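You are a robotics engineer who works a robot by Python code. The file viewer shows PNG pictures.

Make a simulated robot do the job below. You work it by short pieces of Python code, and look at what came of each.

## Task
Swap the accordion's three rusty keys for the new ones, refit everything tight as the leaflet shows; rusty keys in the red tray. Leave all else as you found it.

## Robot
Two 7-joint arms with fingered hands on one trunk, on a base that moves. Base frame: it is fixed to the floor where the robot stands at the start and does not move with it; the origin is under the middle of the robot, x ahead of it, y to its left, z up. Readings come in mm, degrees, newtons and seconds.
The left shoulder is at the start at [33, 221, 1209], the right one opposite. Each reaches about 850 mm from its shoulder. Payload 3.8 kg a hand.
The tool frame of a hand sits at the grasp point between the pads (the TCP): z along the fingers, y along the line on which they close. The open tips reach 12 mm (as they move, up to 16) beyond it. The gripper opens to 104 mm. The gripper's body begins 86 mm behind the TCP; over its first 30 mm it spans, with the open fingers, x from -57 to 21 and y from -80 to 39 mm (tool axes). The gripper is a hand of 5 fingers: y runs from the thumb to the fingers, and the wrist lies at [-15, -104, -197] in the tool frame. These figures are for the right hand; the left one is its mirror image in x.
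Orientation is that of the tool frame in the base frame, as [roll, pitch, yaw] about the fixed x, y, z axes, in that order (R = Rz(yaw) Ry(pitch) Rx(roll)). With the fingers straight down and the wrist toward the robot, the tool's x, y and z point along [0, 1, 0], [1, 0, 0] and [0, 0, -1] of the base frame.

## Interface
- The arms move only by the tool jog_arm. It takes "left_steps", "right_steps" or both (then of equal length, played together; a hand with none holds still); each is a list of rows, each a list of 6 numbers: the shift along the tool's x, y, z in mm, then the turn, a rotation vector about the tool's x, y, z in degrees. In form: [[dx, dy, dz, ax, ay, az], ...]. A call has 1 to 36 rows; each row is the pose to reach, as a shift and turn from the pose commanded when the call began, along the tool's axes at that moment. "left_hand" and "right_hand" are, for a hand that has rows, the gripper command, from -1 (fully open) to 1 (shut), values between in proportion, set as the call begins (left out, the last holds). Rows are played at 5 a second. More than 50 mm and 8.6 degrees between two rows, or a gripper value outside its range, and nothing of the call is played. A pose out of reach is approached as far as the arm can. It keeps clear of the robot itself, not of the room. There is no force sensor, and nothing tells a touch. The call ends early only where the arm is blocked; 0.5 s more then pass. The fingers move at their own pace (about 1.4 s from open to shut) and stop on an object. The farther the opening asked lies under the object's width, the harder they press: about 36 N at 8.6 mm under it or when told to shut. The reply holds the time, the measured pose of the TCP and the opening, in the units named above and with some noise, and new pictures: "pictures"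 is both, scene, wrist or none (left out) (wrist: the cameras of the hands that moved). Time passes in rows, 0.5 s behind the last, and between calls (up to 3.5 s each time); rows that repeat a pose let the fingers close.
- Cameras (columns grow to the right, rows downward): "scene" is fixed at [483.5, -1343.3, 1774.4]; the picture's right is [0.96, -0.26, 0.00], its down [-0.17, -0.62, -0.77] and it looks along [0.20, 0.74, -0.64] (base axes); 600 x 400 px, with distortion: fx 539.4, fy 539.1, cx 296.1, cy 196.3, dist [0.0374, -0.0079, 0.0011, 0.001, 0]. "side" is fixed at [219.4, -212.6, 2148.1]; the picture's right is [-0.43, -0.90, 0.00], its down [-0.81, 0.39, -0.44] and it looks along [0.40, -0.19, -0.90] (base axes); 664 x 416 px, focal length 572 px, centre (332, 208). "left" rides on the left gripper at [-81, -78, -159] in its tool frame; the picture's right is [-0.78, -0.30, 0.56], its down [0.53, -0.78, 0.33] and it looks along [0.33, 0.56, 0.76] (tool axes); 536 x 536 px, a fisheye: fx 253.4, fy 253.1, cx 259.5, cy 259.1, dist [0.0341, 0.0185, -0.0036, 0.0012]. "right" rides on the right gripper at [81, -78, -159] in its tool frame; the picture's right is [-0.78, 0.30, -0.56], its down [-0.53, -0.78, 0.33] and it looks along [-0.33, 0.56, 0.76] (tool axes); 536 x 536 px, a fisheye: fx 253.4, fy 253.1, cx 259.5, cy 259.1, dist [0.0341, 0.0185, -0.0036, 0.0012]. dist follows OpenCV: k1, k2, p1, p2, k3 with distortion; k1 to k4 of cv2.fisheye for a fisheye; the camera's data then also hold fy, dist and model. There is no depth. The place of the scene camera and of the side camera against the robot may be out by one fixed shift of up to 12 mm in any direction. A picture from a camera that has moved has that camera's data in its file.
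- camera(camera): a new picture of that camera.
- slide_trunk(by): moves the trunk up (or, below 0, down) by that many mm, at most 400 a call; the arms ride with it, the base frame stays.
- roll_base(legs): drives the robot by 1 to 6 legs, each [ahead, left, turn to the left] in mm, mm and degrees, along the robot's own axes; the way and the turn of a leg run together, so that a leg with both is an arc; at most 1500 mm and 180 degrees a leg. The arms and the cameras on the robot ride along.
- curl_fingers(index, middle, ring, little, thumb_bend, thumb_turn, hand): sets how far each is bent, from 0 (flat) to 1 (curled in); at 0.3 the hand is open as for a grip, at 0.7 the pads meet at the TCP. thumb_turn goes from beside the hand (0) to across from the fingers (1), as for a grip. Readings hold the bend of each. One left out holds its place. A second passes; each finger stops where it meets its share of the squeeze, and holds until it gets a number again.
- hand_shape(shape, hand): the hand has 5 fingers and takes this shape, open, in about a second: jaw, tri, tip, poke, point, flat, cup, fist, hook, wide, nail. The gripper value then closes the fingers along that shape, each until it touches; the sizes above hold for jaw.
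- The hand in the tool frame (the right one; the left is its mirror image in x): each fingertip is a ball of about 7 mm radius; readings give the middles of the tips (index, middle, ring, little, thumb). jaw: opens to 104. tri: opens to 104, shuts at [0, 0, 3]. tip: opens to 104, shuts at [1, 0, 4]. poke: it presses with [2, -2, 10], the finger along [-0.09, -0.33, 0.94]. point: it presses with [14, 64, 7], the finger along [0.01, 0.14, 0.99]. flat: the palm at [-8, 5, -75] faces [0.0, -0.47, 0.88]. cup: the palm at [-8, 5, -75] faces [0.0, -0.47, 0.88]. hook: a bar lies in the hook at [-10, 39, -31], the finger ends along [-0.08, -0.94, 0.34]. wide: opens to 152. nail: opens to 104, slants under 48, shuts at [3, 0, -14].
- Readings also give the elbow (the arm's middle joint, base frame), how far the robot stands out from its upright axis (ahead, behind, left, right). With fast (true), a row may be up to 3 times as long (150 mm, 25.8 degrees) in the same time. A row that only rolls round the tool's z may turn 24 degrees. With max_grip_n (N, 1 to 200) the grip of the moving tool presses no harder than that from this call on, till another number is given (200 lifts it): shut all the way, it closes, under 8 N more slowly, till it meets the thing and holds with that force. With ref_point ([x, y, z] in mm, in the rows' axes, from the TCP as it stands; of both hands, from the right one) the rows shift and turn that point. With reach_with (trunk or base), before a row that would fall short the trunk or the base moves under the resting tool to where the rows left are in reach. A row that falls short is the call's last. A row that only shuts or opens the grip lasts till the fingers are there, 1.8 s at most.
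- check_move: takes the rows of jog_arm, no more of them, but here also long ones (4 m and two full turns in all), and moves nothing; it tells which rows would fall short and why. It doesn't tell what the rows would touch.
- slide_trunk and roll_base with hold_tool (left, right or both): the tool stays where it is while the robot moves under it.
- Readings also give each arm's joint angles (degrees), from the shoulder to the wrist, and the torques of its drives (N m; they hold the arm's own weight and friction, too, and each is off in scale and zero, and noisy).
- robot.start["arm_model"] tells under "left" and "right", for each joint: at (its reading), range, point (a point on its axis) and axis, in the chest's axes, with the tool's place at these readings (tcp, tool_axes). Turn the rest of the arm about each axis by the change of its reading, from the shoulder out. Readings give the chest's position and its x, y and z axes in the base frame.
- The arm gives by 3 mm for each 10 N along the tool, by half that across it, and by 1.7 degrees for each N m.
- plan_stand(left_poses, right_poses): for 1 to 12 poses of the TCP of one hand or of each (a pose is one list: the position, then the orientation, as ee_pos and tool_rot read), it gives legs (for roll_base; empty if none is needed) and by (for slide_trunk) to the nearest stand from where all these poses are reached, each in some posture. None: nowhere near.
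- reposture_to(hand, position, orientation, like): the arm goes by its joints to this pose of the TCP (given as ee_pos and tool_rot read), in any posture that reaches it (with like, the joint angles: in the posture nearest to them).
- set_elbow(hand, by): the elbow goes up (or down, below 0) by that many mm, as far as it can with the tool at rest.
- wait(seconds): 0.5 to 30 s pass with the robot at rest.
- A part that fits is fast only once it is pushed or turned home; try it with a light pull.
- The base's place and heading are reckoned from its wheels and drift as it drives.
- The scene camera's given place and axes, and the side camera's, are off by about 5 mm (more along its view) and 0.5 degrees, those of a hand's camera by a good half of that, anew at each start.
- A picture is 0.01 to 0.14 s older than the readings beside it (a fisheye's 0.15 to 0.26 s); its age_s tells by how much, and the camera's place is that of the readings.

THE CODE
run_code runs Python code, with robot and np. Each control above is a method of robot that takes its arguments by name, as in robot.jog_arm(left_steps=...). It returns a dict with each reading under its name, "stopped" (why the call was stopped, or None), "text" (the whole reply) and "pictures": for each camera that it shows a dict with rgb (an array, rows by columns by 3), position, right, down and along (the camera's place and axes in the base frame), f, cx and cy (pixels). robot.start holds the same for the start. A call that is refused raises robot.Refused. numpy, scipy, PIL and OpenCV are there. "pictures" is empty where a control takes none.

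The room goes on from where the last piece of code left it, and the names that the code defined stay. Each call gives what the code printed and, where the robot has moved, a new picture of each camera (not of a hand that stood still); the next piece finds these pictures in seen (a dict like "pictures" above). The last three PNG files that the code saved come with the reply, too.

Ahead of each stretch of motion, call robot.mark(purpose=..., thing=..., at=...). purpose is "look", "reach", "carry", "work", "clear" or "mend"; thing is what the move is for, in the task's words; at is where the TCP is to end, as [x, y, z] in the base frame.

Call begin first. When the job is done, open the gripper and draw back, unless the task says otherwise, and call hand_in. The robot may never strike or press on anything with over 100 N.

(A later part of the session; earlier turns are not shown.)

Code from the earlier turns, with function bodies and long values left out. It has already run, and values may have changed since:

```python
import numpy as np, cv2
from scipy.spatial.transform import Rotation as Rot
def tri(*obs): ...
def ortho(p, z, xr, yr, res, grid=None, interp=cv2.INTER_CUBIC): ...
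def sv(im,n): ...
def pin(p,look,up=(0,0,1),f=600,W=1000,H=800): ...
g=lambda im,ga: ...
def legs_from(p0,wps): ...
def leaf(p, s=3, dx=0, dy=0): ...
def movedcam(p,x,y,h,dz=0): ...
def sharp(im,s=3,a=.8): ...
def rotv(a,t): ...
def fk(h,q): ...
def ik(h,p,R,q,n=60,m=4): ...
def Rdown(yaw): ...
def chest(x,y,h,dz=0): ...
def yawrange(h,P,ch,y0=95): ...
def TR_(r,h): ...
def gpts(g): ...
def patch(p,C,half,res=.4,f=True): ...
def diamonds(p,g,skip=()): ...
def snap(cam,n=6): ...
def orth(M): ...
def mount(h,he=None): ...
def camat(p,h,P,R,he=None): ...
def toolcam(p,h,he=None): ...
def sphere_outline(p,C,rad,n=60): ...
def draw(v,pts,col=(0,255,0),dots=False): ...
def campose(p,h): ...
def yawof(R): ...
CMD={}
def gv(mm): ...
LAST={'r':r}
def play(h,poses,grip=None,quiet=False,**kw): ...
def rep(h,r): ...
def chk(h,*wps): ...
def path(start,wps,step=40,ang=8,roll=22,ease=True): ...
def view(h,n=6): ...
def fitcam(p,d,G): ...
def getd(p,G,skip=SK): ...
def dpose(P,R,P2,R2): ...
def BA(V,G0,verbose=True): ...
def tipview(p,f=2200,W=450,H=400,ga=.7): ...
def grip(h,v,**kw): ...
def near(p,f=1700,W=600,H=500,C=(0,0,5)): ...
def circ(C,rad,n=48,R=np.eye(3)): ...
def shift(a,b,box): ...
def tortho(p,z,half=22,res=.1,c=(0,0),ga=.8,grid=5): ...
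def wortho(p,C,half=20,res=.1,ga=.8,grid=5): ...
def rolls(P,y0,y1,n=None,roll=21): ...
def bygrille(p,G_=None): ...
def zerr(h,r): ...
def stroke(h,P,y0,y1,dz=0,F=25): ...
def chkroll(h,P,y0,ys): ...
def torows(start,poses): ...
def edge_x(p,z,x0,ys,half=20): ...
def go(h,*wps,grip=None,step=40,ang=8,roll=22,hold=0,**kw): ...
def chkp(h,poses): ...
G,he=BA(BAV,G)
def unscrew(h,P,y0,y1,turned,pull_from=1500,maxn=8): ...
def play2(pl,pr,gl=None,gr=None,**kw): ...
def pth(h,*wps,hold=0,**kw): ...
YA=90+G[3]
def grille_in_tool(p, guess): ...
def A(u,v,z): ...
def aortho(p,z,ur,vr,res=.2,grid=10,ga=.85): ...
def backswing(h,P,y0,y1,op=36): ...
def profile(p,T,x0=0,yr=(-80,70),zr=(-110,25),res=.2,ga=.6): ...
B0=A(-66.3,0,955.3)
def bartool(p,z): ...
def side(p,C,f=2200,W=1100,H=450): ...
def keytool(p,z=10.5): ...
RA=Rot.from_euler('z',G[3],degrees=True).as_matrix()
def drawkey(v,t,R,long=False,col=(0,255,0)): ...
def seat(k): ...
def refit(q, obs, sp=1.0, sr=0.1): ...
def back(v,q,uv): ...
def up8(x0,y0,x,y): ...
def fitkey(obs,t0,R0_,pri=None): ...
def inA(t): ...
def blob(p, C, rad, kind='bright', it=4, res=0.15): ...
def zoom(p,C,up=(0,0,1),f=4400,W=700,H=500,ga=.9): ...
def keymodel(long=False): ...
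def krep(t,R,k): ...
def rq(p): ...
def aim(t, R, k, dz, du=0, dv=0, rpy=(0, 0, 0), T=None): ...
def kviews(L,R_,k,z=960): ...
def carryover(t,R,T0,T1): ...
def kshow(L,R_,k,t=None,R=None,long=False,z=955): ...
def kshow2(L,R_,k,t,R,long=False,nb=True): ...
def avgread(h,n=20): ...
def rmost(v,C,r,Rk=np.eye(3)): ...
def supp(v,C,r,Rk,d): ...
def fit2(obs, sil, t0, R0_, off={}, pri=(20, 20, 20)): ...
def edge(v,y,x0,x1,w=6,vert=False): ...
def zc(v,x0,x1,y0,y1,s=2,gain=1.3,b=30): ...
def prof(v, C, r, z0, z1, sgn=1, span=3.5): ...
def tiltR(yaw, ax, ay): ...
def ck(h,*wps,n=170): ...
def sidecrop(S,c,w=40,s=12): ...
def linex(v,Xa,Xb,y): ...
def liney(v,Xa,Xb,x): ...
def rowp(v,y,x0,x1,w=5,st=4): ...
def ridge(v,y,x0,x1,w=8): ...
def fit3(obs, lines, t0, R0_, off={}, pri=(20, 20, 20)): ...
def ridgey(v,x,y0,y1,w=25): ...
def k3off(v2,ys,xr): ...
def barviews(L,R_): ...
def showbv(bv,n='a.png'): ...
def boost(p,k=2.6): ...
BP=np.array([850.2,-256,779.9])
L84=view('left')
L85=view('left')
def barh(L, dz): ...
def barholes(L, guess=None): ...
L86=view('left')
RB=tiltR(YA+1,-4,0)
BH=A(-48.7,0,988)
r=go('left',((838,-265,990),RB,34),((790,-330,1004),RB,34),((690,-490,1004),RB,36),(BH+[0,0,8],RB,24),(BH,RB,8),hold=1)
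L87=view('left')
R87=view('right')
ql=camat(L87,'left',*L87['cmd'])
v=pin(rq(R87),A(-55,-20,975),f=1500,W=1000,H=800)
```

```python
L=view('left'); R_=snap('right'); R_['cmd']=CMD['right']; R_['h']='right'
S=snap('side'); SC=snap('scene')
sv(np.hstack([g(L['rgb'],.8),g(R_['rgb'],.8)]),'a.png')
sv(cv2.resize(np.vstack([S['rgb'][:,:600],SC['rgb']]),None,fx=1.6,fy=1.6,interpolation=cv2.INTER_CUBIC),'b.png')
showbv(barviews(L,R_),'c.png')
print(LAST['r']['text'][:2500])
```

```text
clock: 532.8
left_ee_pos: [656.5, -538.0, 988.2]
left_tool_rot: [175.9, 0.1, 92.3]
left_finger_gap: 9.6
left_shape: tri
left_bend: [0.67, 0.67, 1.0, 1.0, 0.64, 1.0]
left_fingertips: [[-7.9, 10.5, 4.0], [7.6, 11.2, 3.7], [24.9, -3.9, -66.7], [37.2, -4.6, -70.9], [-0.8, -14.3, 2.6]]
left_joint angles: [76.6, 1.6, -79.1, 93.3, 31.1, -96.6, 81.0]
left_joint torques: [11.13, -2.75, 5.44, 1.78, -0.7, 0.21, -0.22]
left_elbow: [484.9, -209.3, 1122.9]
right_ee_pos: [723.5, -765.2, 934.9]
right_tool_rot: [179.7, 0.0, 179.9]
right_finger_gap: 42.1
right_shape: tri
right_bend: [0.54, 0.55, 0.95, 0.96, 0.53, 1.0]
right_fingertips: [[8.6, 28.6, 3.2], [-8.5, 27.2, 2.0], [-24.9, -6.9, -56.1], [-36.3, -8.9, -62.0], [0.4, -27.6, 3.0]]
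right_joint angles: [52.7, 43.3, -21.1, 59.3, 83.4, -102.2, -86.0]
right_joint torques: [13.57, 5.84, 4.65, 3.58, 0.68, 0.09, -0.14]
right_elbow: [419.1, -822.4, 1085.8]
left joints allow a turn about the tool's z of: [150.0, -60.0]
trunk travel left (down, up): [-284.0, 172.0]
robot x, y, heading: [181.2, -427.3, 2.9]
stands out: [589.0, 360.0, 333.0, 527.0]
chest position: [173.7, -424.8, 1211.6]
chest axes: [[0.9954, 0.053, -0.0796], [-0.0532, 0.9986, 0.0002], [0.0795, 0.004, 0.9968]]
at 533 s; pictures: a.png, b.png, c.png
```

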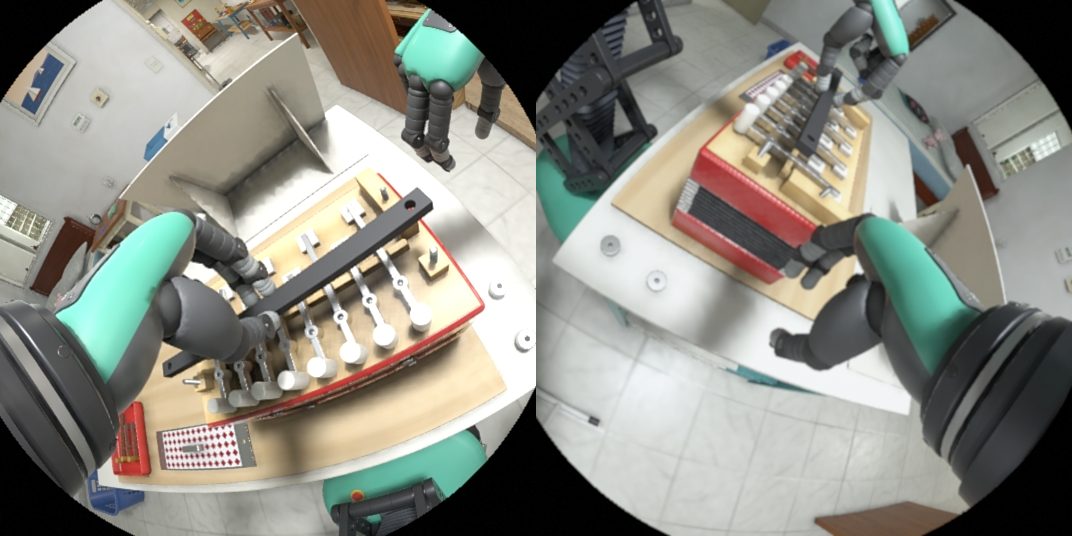

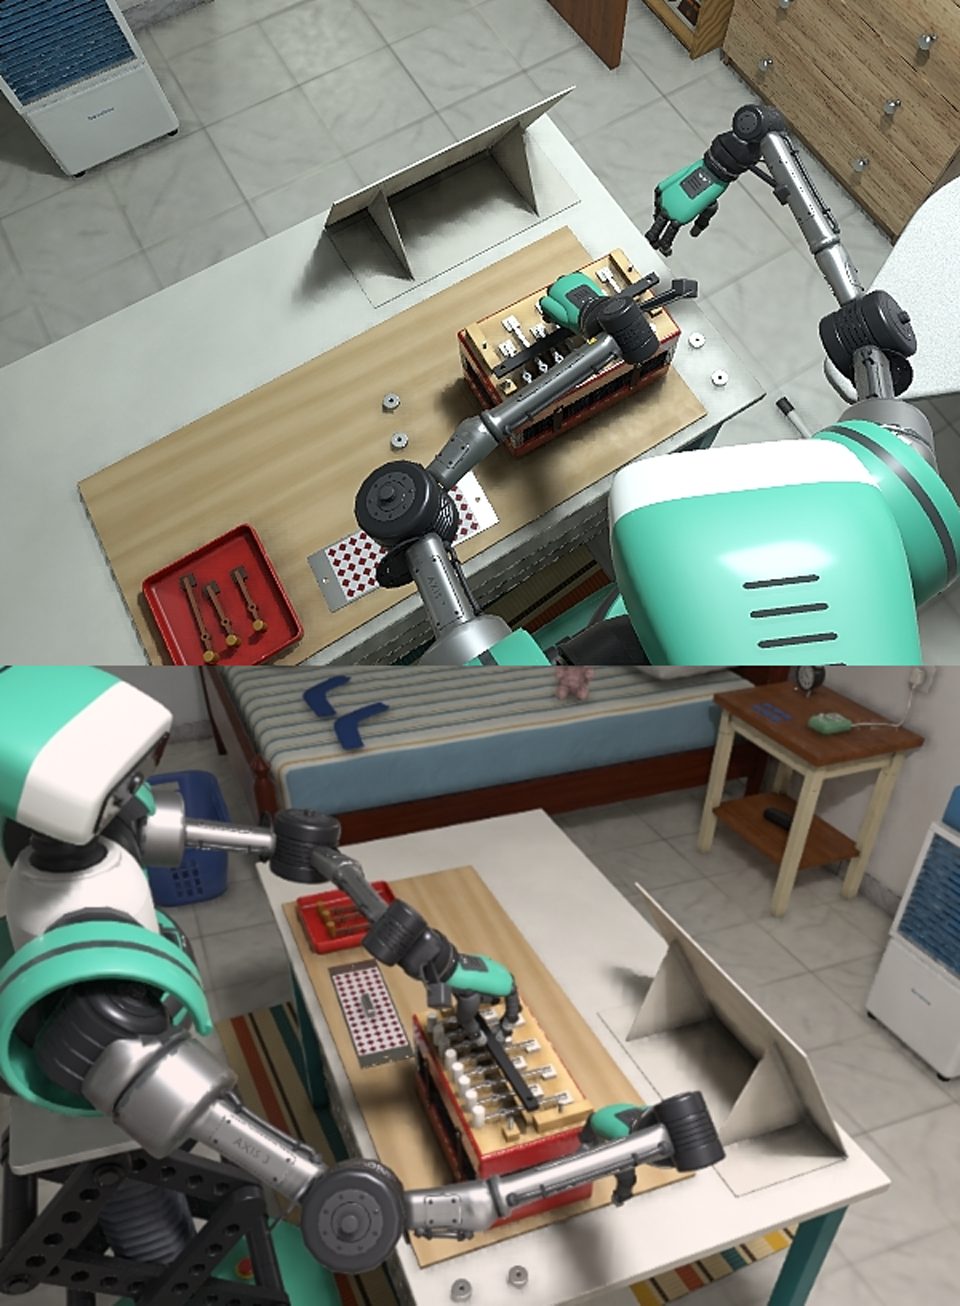

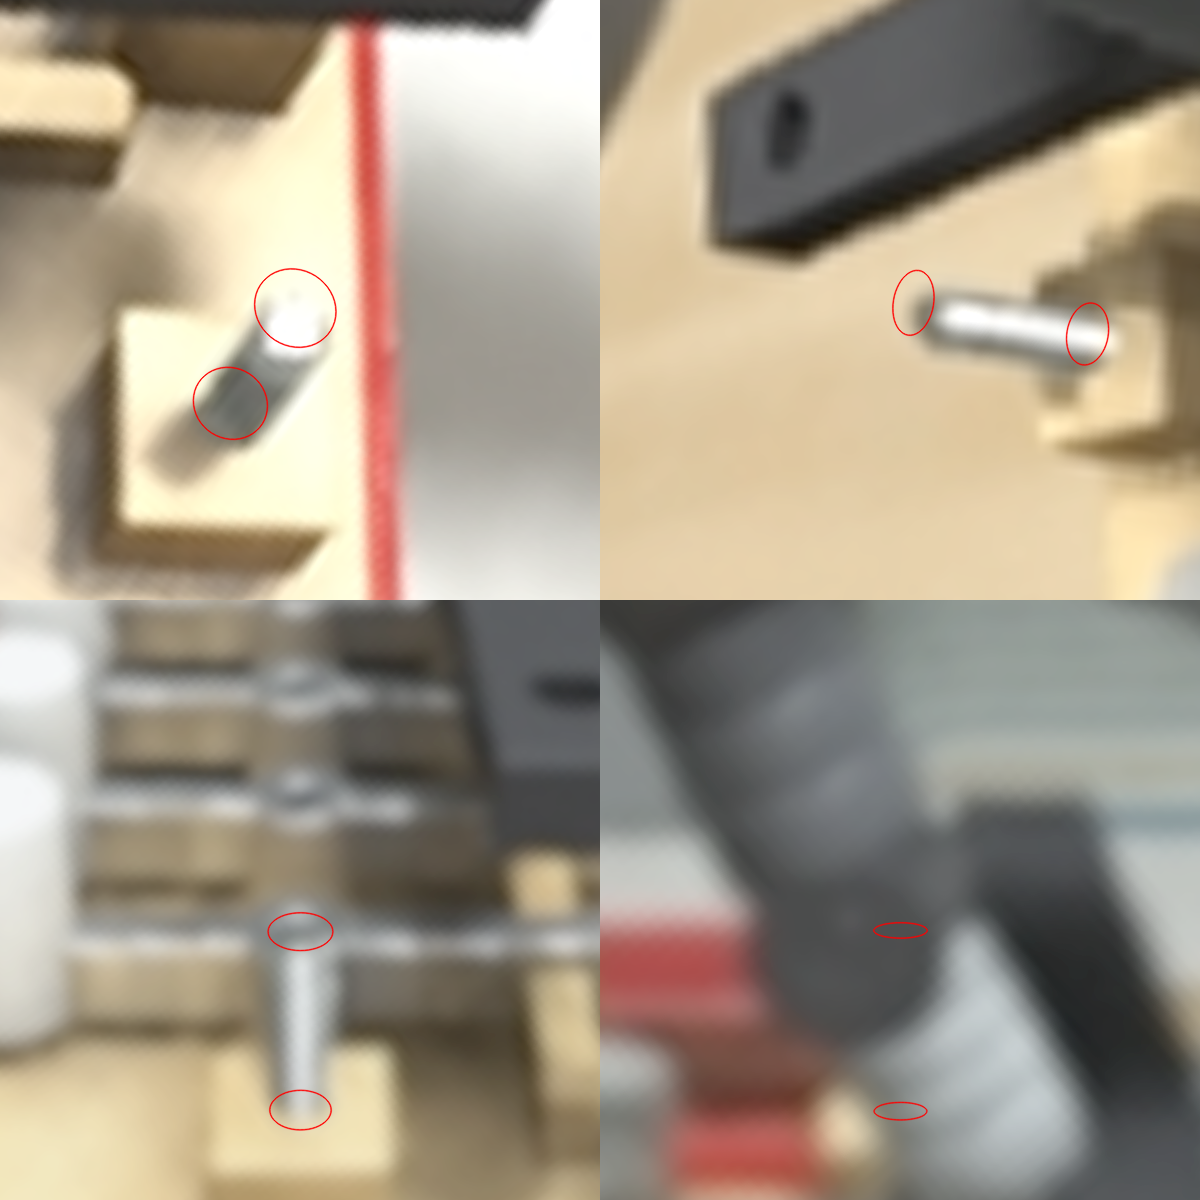

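```python
ql=camat(L,'left',*L['cmd']); qr=rq(R_)
im=aortho(ql,987.5,(-80,-20),(-150,150),.25,10)
print(im.shape)
sv(im,'a.png')
```

```text
(240, 1200, 3)
at 533 s; pictures: a.png
```

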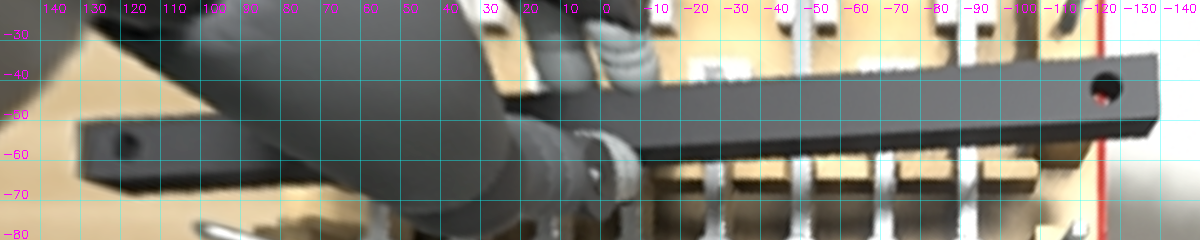

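```python
robot.mark(purpose='carry',thing='bar',at=A(-49.5,0,956.5).round(1).tolist())
RB2=tiltR(YA-1.7,-4,0)
r=go('left',(A(-49.3,0,982),tiltR(YA-1,-4,0)),(A(-49.5,0,969),RB2,7),hold=1)
L=view('left'); R_=snap('right'); R_['cmd']=CMD['right']; R_['h']='right'
ql=camat(L,'left',*L['cmd']); qr=rq(R_)
sv(aortho(ql,968.5,(-85,-15),(-150,150),.25,10),'a.png')
showbv(barviews(L,R_),'b.png')
```

```text
l t=533.9 cmd [ 655.2 -538.   969. ] yaw 89.7 err [0.1 1.5 0.5] [-0.1  0.   0.3] gap 9.6 tips [[-8.2, 11.2, 3.3], [7.6, 11.2, 3.7], [-0.8, -14.3, 2.6]]
at 534 s; pictures: scene, left, side, a.png, b.png
```

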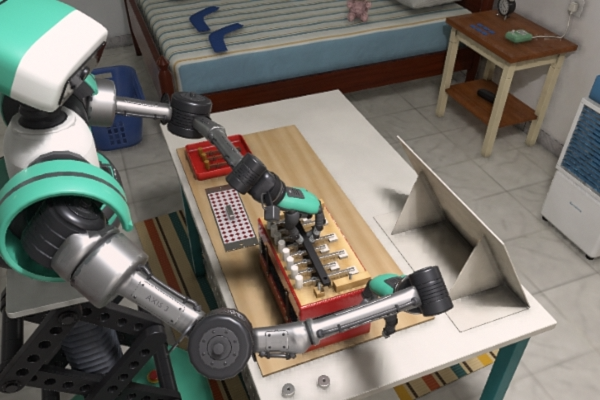

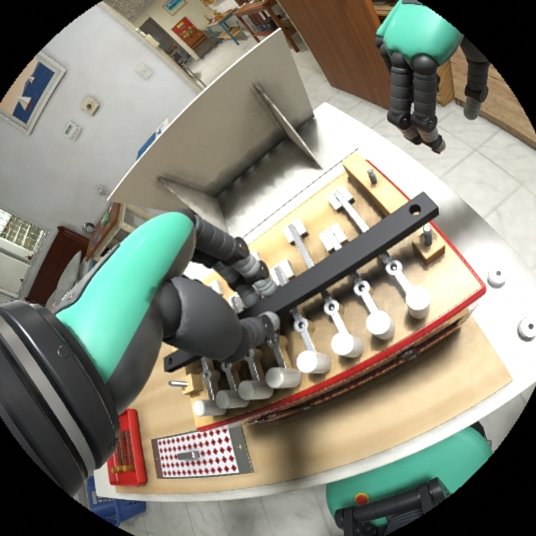

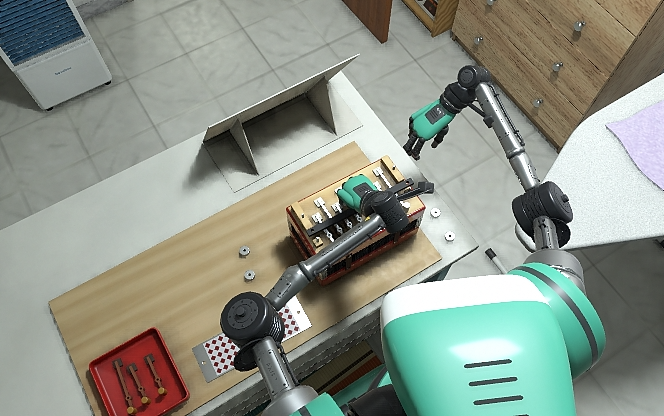

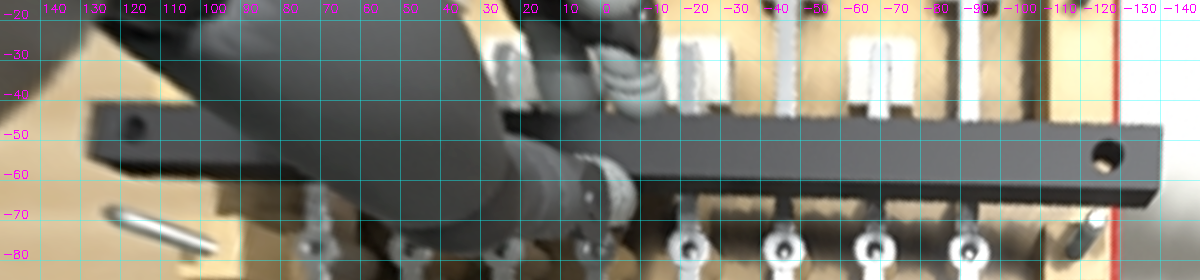

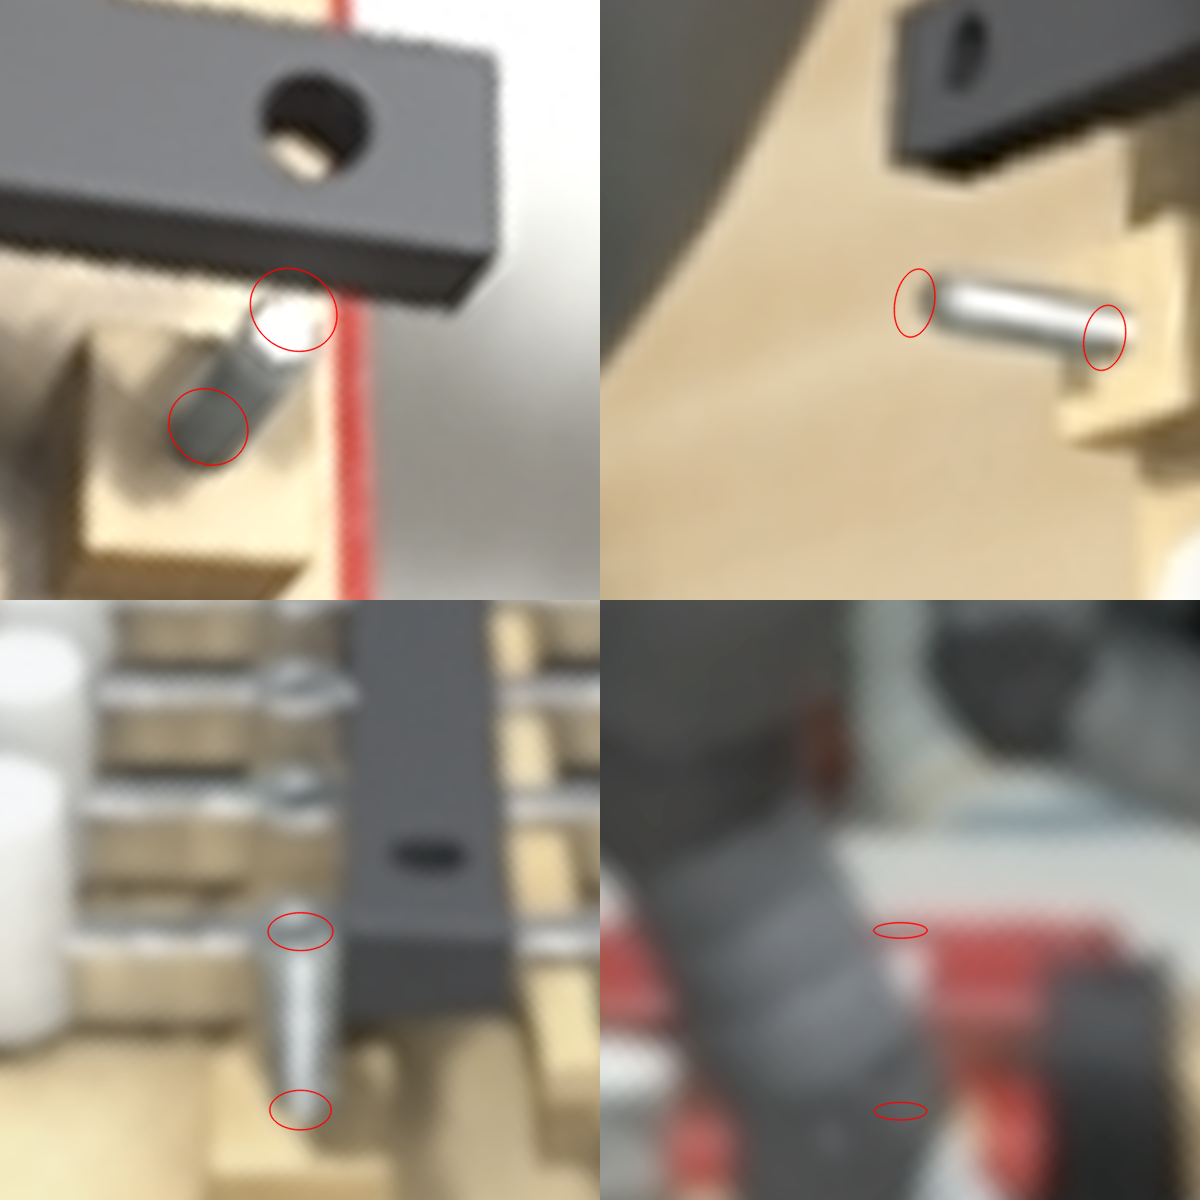

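```python
RB3=tiltR(YA-1.0,-4,1.5)
r=go('left',(A(-49.8,0,963),RB3),(A(-49.8,0,956.8),RB3,3.5),hold=1)
L=view('left'); R_=snap('right'); R_['cmd']=CMD['right']; R_['h']='right'
ql=camat(L,'left',*L['cmd']); qr=rq(R_)
sv(aortho(ql,956,(-85,-15),(-150,150),.25,10),'a.png')
showbv(barviews(L,R_),'b.png')
```

```text
l t=535.3 cmd [ 654.9 -538.   956.8] yaw 90.5 err [-0.9  0.4  0.8] [0.2 0.  0.1] gap 9.2 tips [[-9.0, 10.3, 3.6], [7.6, 11.2, 3.7], [-0.1, -14.1, 3.5]]
at 535 s; pictures: scene, left, side, a.png, b.png
```

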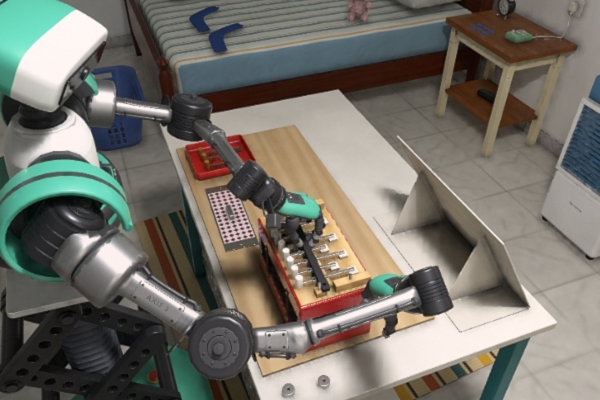

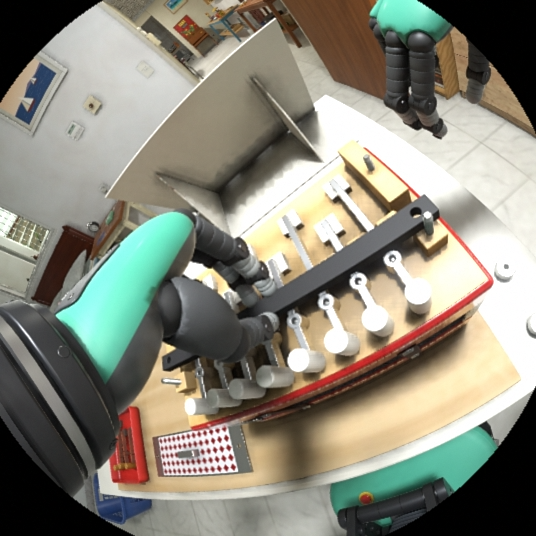

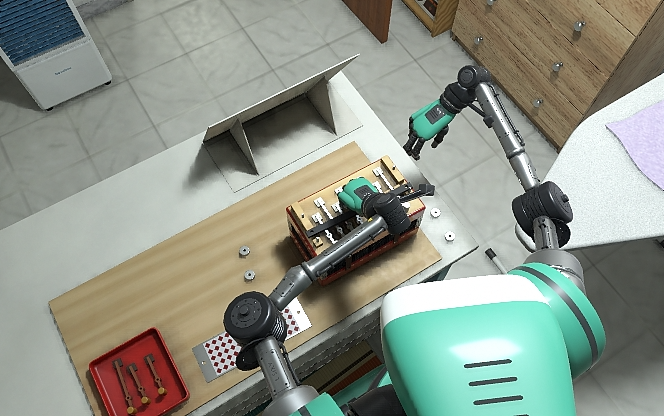

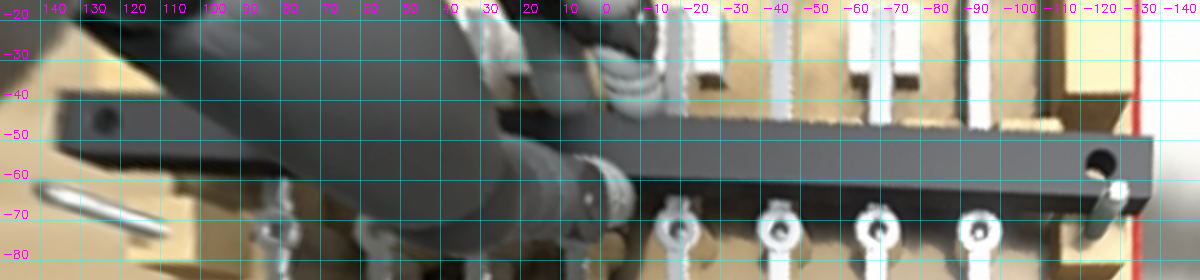

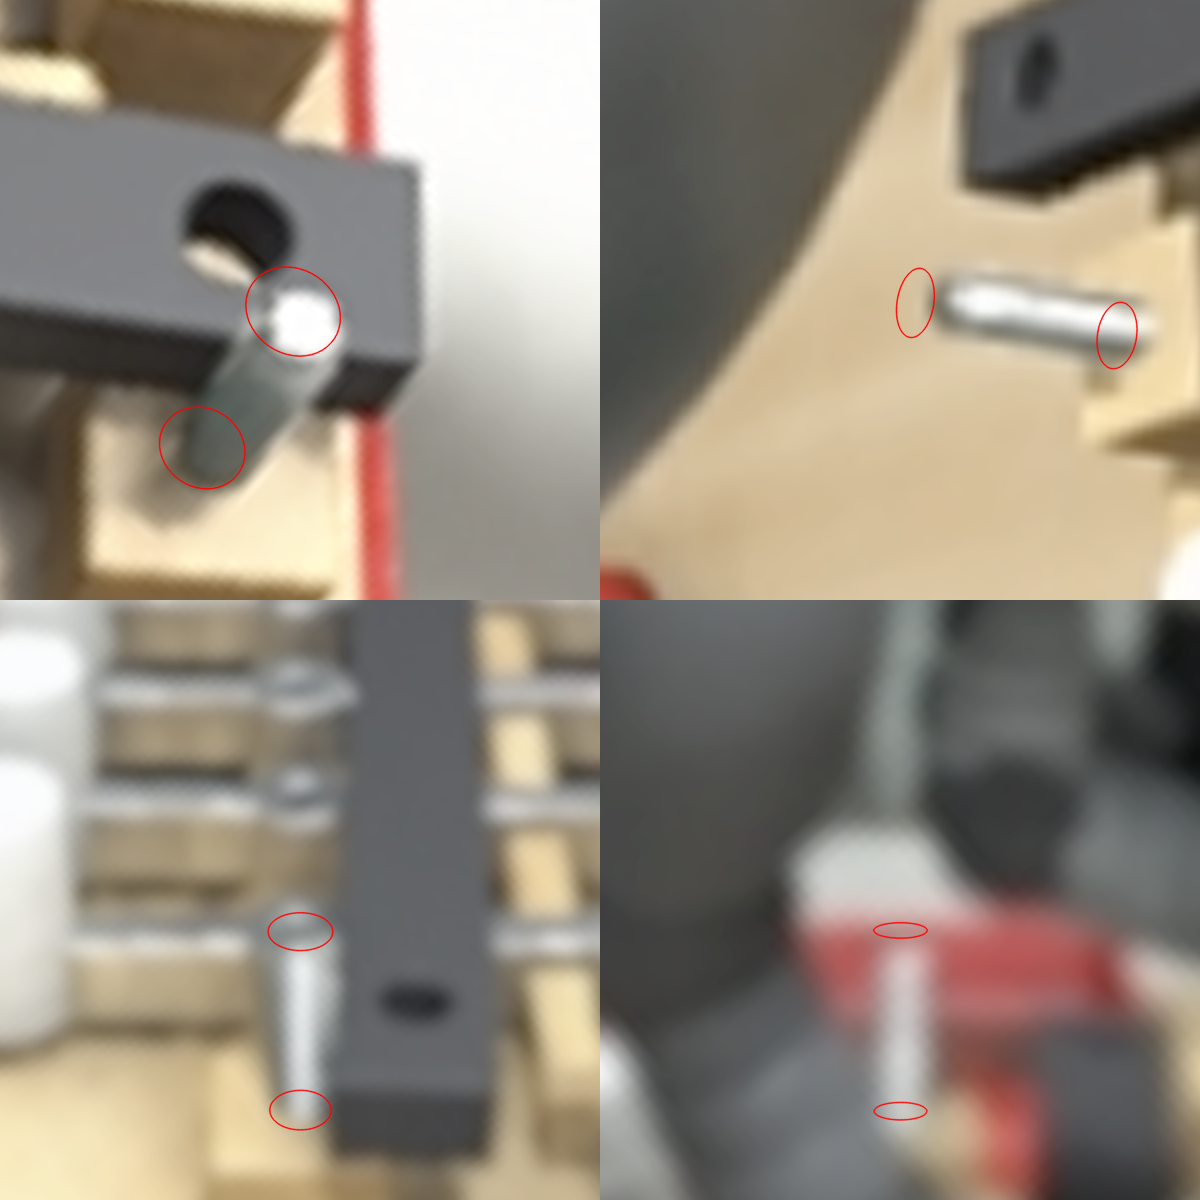

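```python
RB4=tiltR(YA-2.5,-4,0); PG=A(-52.8,-80.8,956.3)
robot.mark(purpose='reach',thing='bar (right end)',at=PG.round(1).tolist())
c=CMD['left']
r=play('left',[c,c]+path(c,[(A(-50,-3,964),RB3),(A(-51,-25,969),RB4),(A(-52.5,-68,969),RB4),(A(-52.8,-80,964),RB4),(PG,RB4,5)],30,8,22)+[(PG,RB4)],grip=gv(34))
L=view('left'); R_=snap('right'); R_['cmd']=CMD['right']; R_['h']='right'
ql=camat(L,'left',*L['cmd']); qr=rq(R_)
sv(aortho(ql,956,(-95,-15),(-150,50),.2,10),'a.png')
showbv(barviews(L,R_),'b.png')
```

```text
l t=538.5 cmd [ 653.8 -618.9  956.3] yaw 88.9 err [-0.6 -0.9  1.3] [ 0.2 -0.   0.2] gap 34.5 tips [[-8.4, 24.2, 3.5], [8.5, 24.6, 4.6], [0.2, -25.3, 2.6]]
at 539 s; pictures: scene, left, side, a.png, b.png
```

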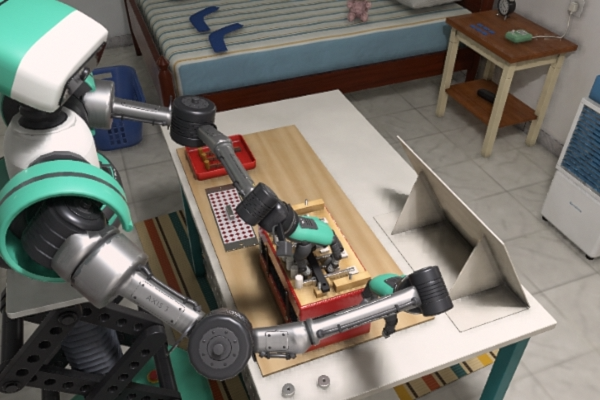

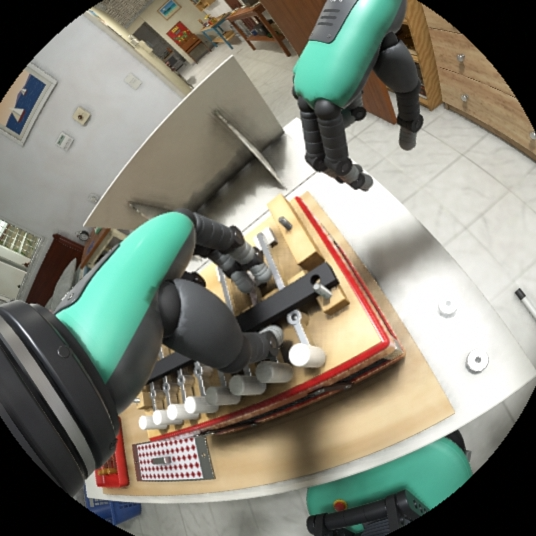

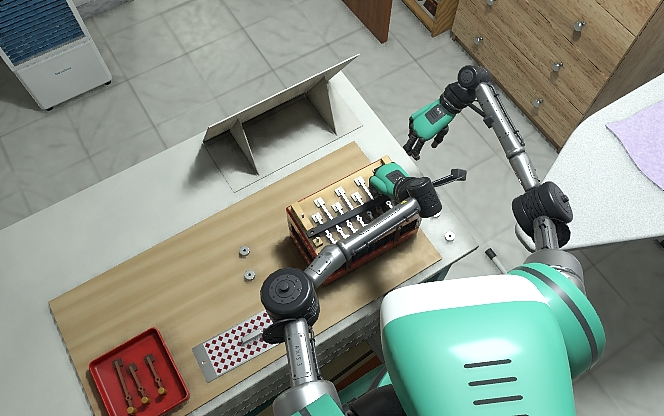

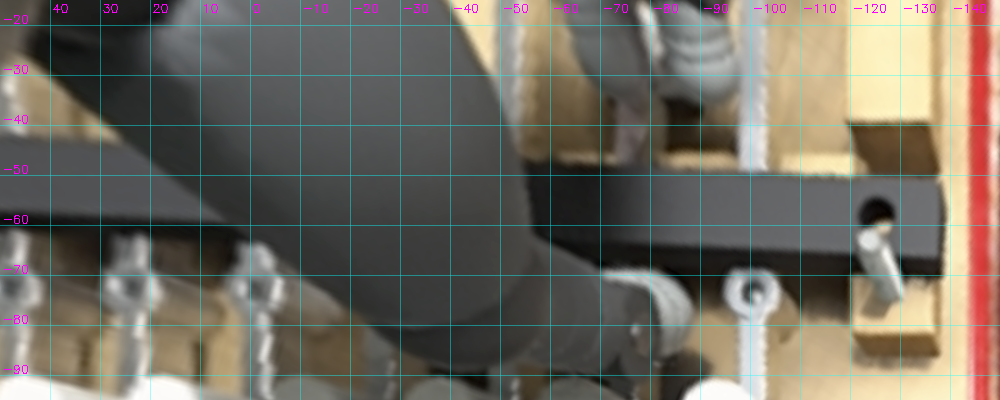

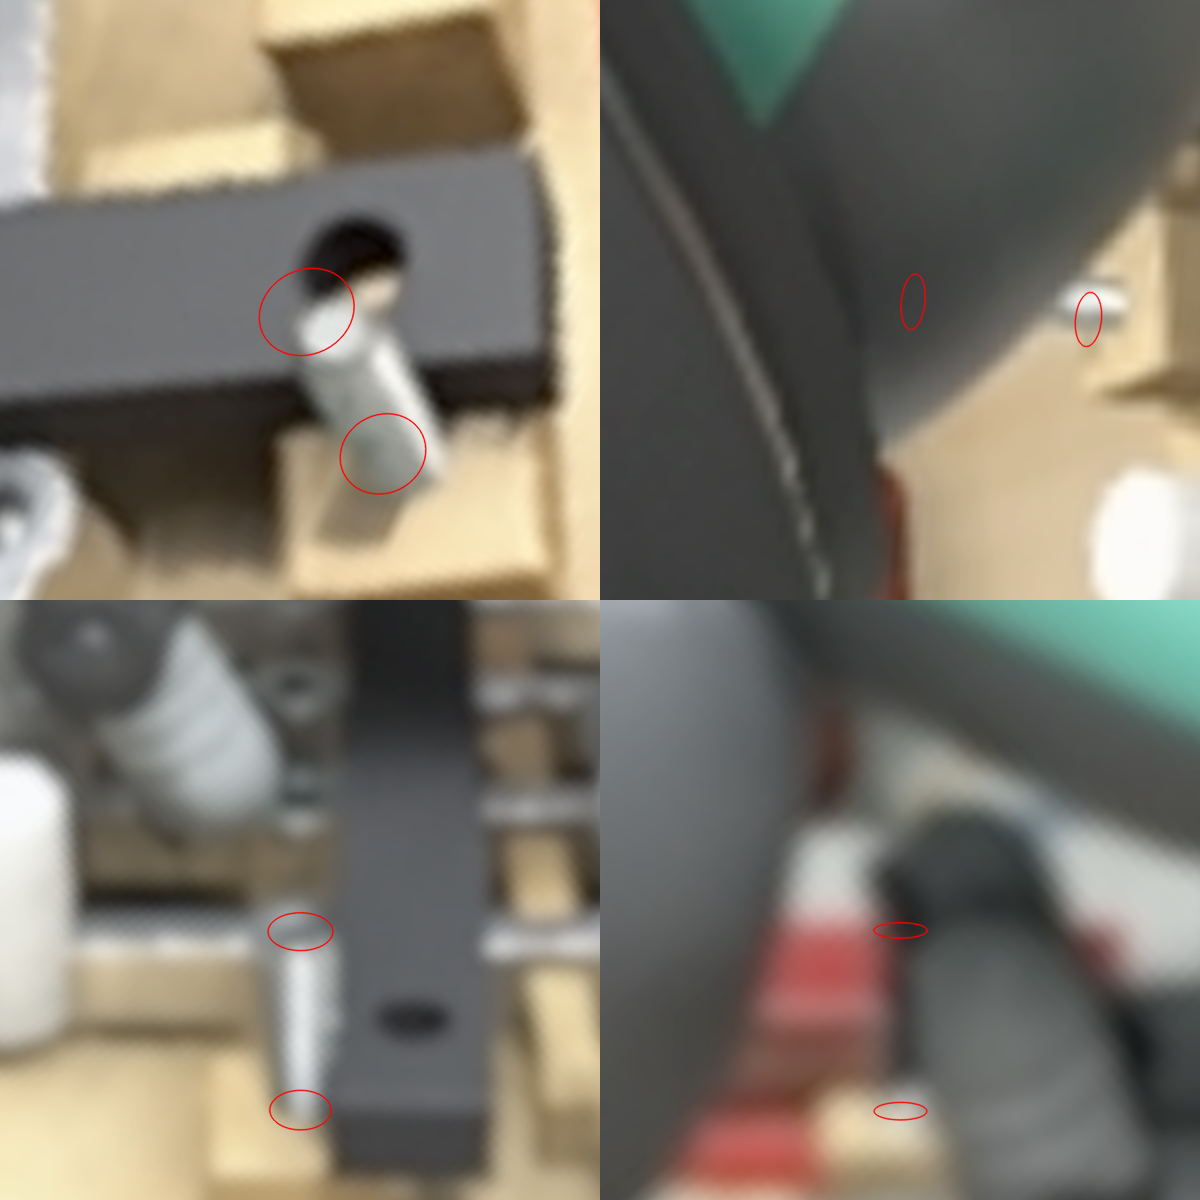

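```python
def pivot(pose,C,rv):
    M=Rot.from_rotvec(np.radians(rv)).as_matrix(); return (C+M@(pose[0]-C),M@pose[1])
robot.mark(purpose='carry',thing='bar (right hole onto its stud)',at=A(-63,-80.8,956.3).round(1).tolist())
P0=(A(-54.2,-80.8,955.6),RB4)
r=play('left',[P0,P0,P0],grip=gv(5),max_grip_n=40)
CF=A(-46,94.2,946.2); eu=Rot.from_euler('z',G[3]-2.8,degrees=True).apply([1,0,0])
P1=(P0[0]+RA@[.7,0,0],P0[1])
ps=[pivot(P1,CF,-eu*a) for a in (1.5,3.3,5.2,6.6)]
r=play('left',ps+[ps[-1]])
L=view('left'); R_=snap('right'); R_['cmd']=CMD['right']; R_['h']='right'
ql=camat(L,'left',*L['cmd']); qr=rq(R_)
showbv(barviews(L,R_),'b.png')
```

```text
l t=539.6 cmd [ 652.4 -618.9  955.6] yaw 88.9 err [0.2 0.5 1.2] [0.1 0.1 0.4] gap 11.0 tips [[-12.0, 10.2, 3.6], [12.9, 11.1, 2.8], [0.2, -13.2, 2.2]]
l t=540.8 cmd [ 653.2 -616.7  975.7] yaw 88.9 err [-0.9  1.6  1.2] [-0.  -0.   0.1] gap 9.5 tips [[-9.7, 10.8, 5.1], [7.5, 11.0, 2.8], [0.1, -14.4, 3.4]]
at 541 s; pictures: scene, left, side, b.png
```

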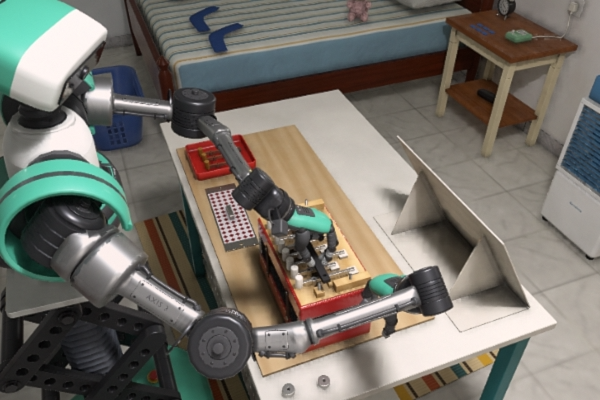

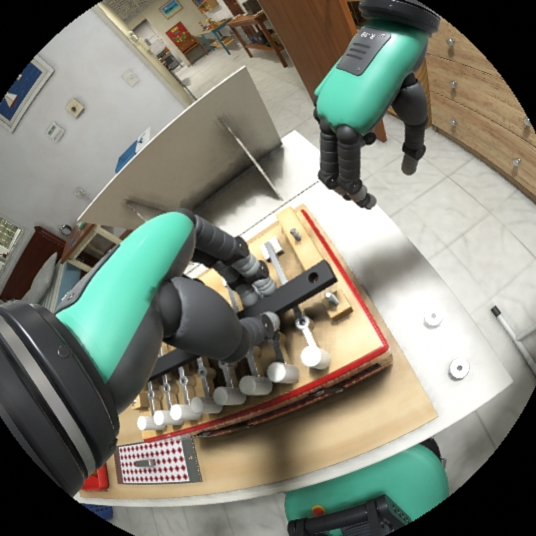

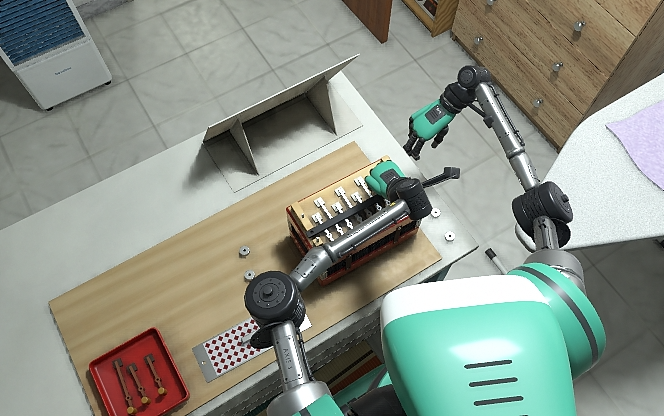

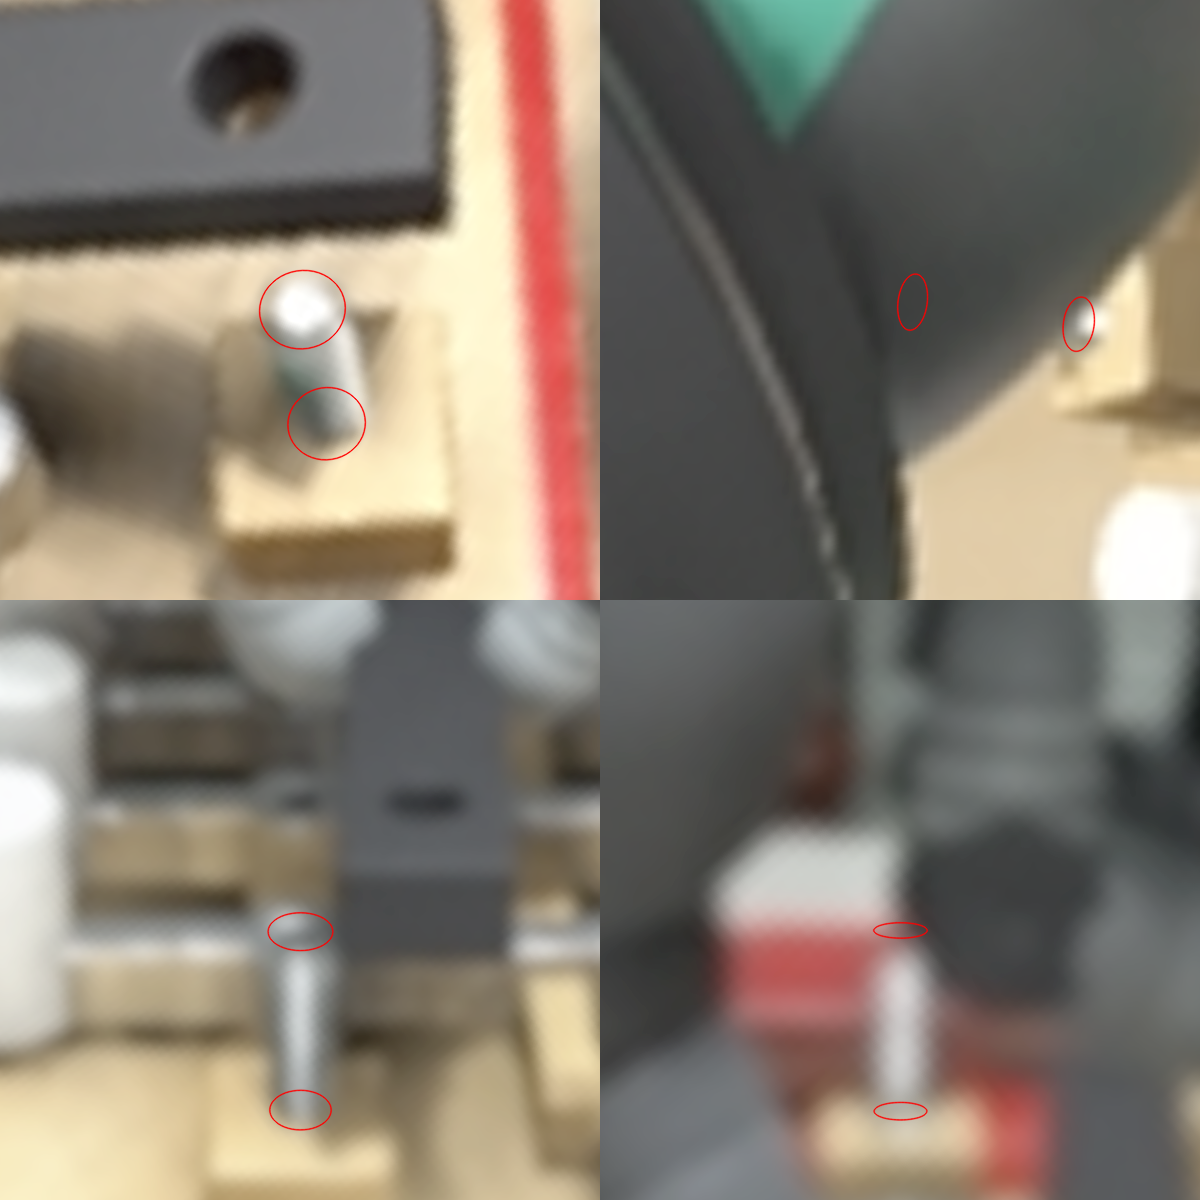

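```python
bv=barviews(L,R_)
X,e=tri((bv[0],(245,83)),(bv[2],(427,202))); print(inA(X),e)
X,e=tri((bv[0],(302,308)),(bv[2],(300,331))); print(inA(X),e)
print(inA(CMD['left'][0]))
# bar's normal
print(RA.T@Rot.from_rotvec(np.radians(-eu*6.6)).apply([0,0,1]))
```

```text
[ -56.59 -122.38  980.9 ] [0.14 0.14]
[ -67.98 -124.92  968.53] [0.03 0.03]
[-53.39 -78.56 975.67]
[0.01 0.11 0.99]
at 541 s; pictures: none, as the robot has not moved
```

```python
H=A(-56.59,-122.38,980.9); c=CMD['left']
rv=np.array([0,0,-2.97]); P2=pivot(c,CF,rv); H2=pivot((H,c[1]),CF,rv)[0]
d=A(-67.9,-124.0,980.2)-H2; print(d)
P2=(P2[0]+d,P2[1])
r=go('left',(P2[0],P2[1],4),hold=1)
L=view('left'); R_=snap('right'); R_['cmd']=CMD['right']; R_['h']='right'
bv=barviews(L,R_); showbv(bv,'b.png')
```

```text
[-0.04 -2.46 -0.7 ]
l t=541.6 cmd [ 644.2 -618.7  975. ] yaw 85.9 err [-0.4 -0.4 -0.4] [0.  0.1 0.1] gap 9.6 tips [[-9.7, 10.8, 5.1], [7.5, 11.0, 2.8], [0.1, -14.4, 3.4]]
at 542 s; pictures: scene, left, side, b.png
```

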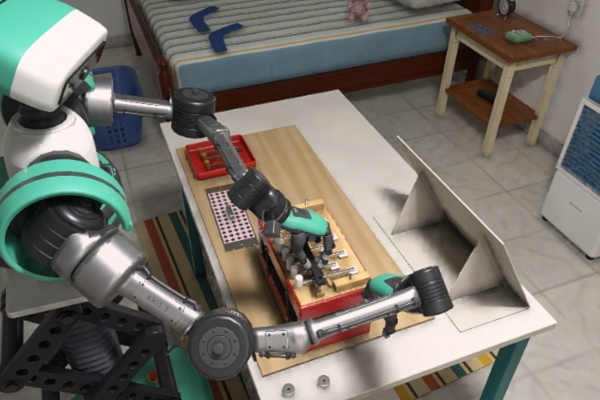

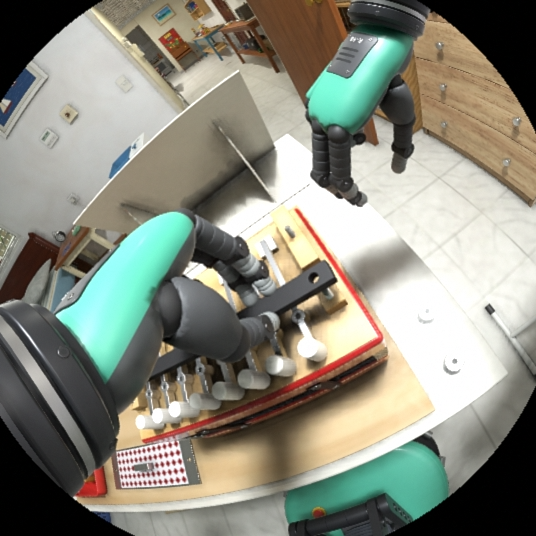

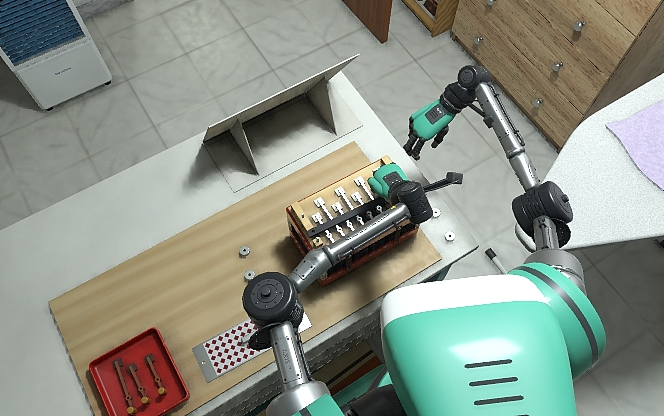

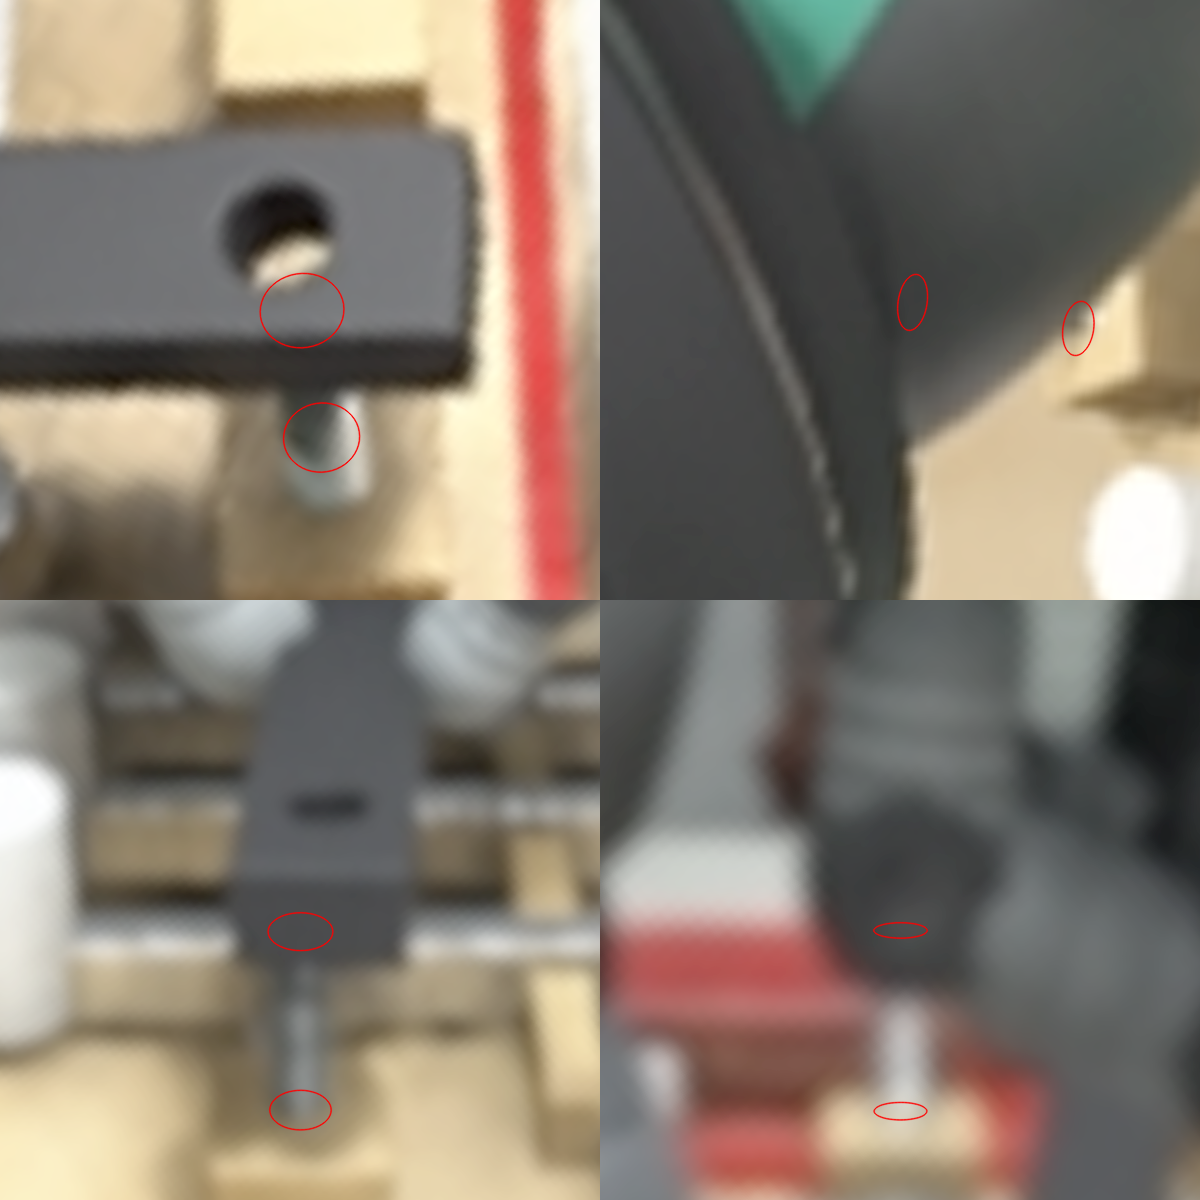

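```python
L=view('left'); R_=snap('right'); R_['cmd']=CMD['right']; R_['h']='right'
bv=barviews(L,R_); showbv(bv,'b.png')
print(L['position'], camat(L,'left',*L['cmd'])['position'], L.get('age_s'))
```

```text
[ 551.2 -675.1 1135.6] [ 553.18 -675.07 1132.37] 0.242
at 542 s; pictures: b.png
```

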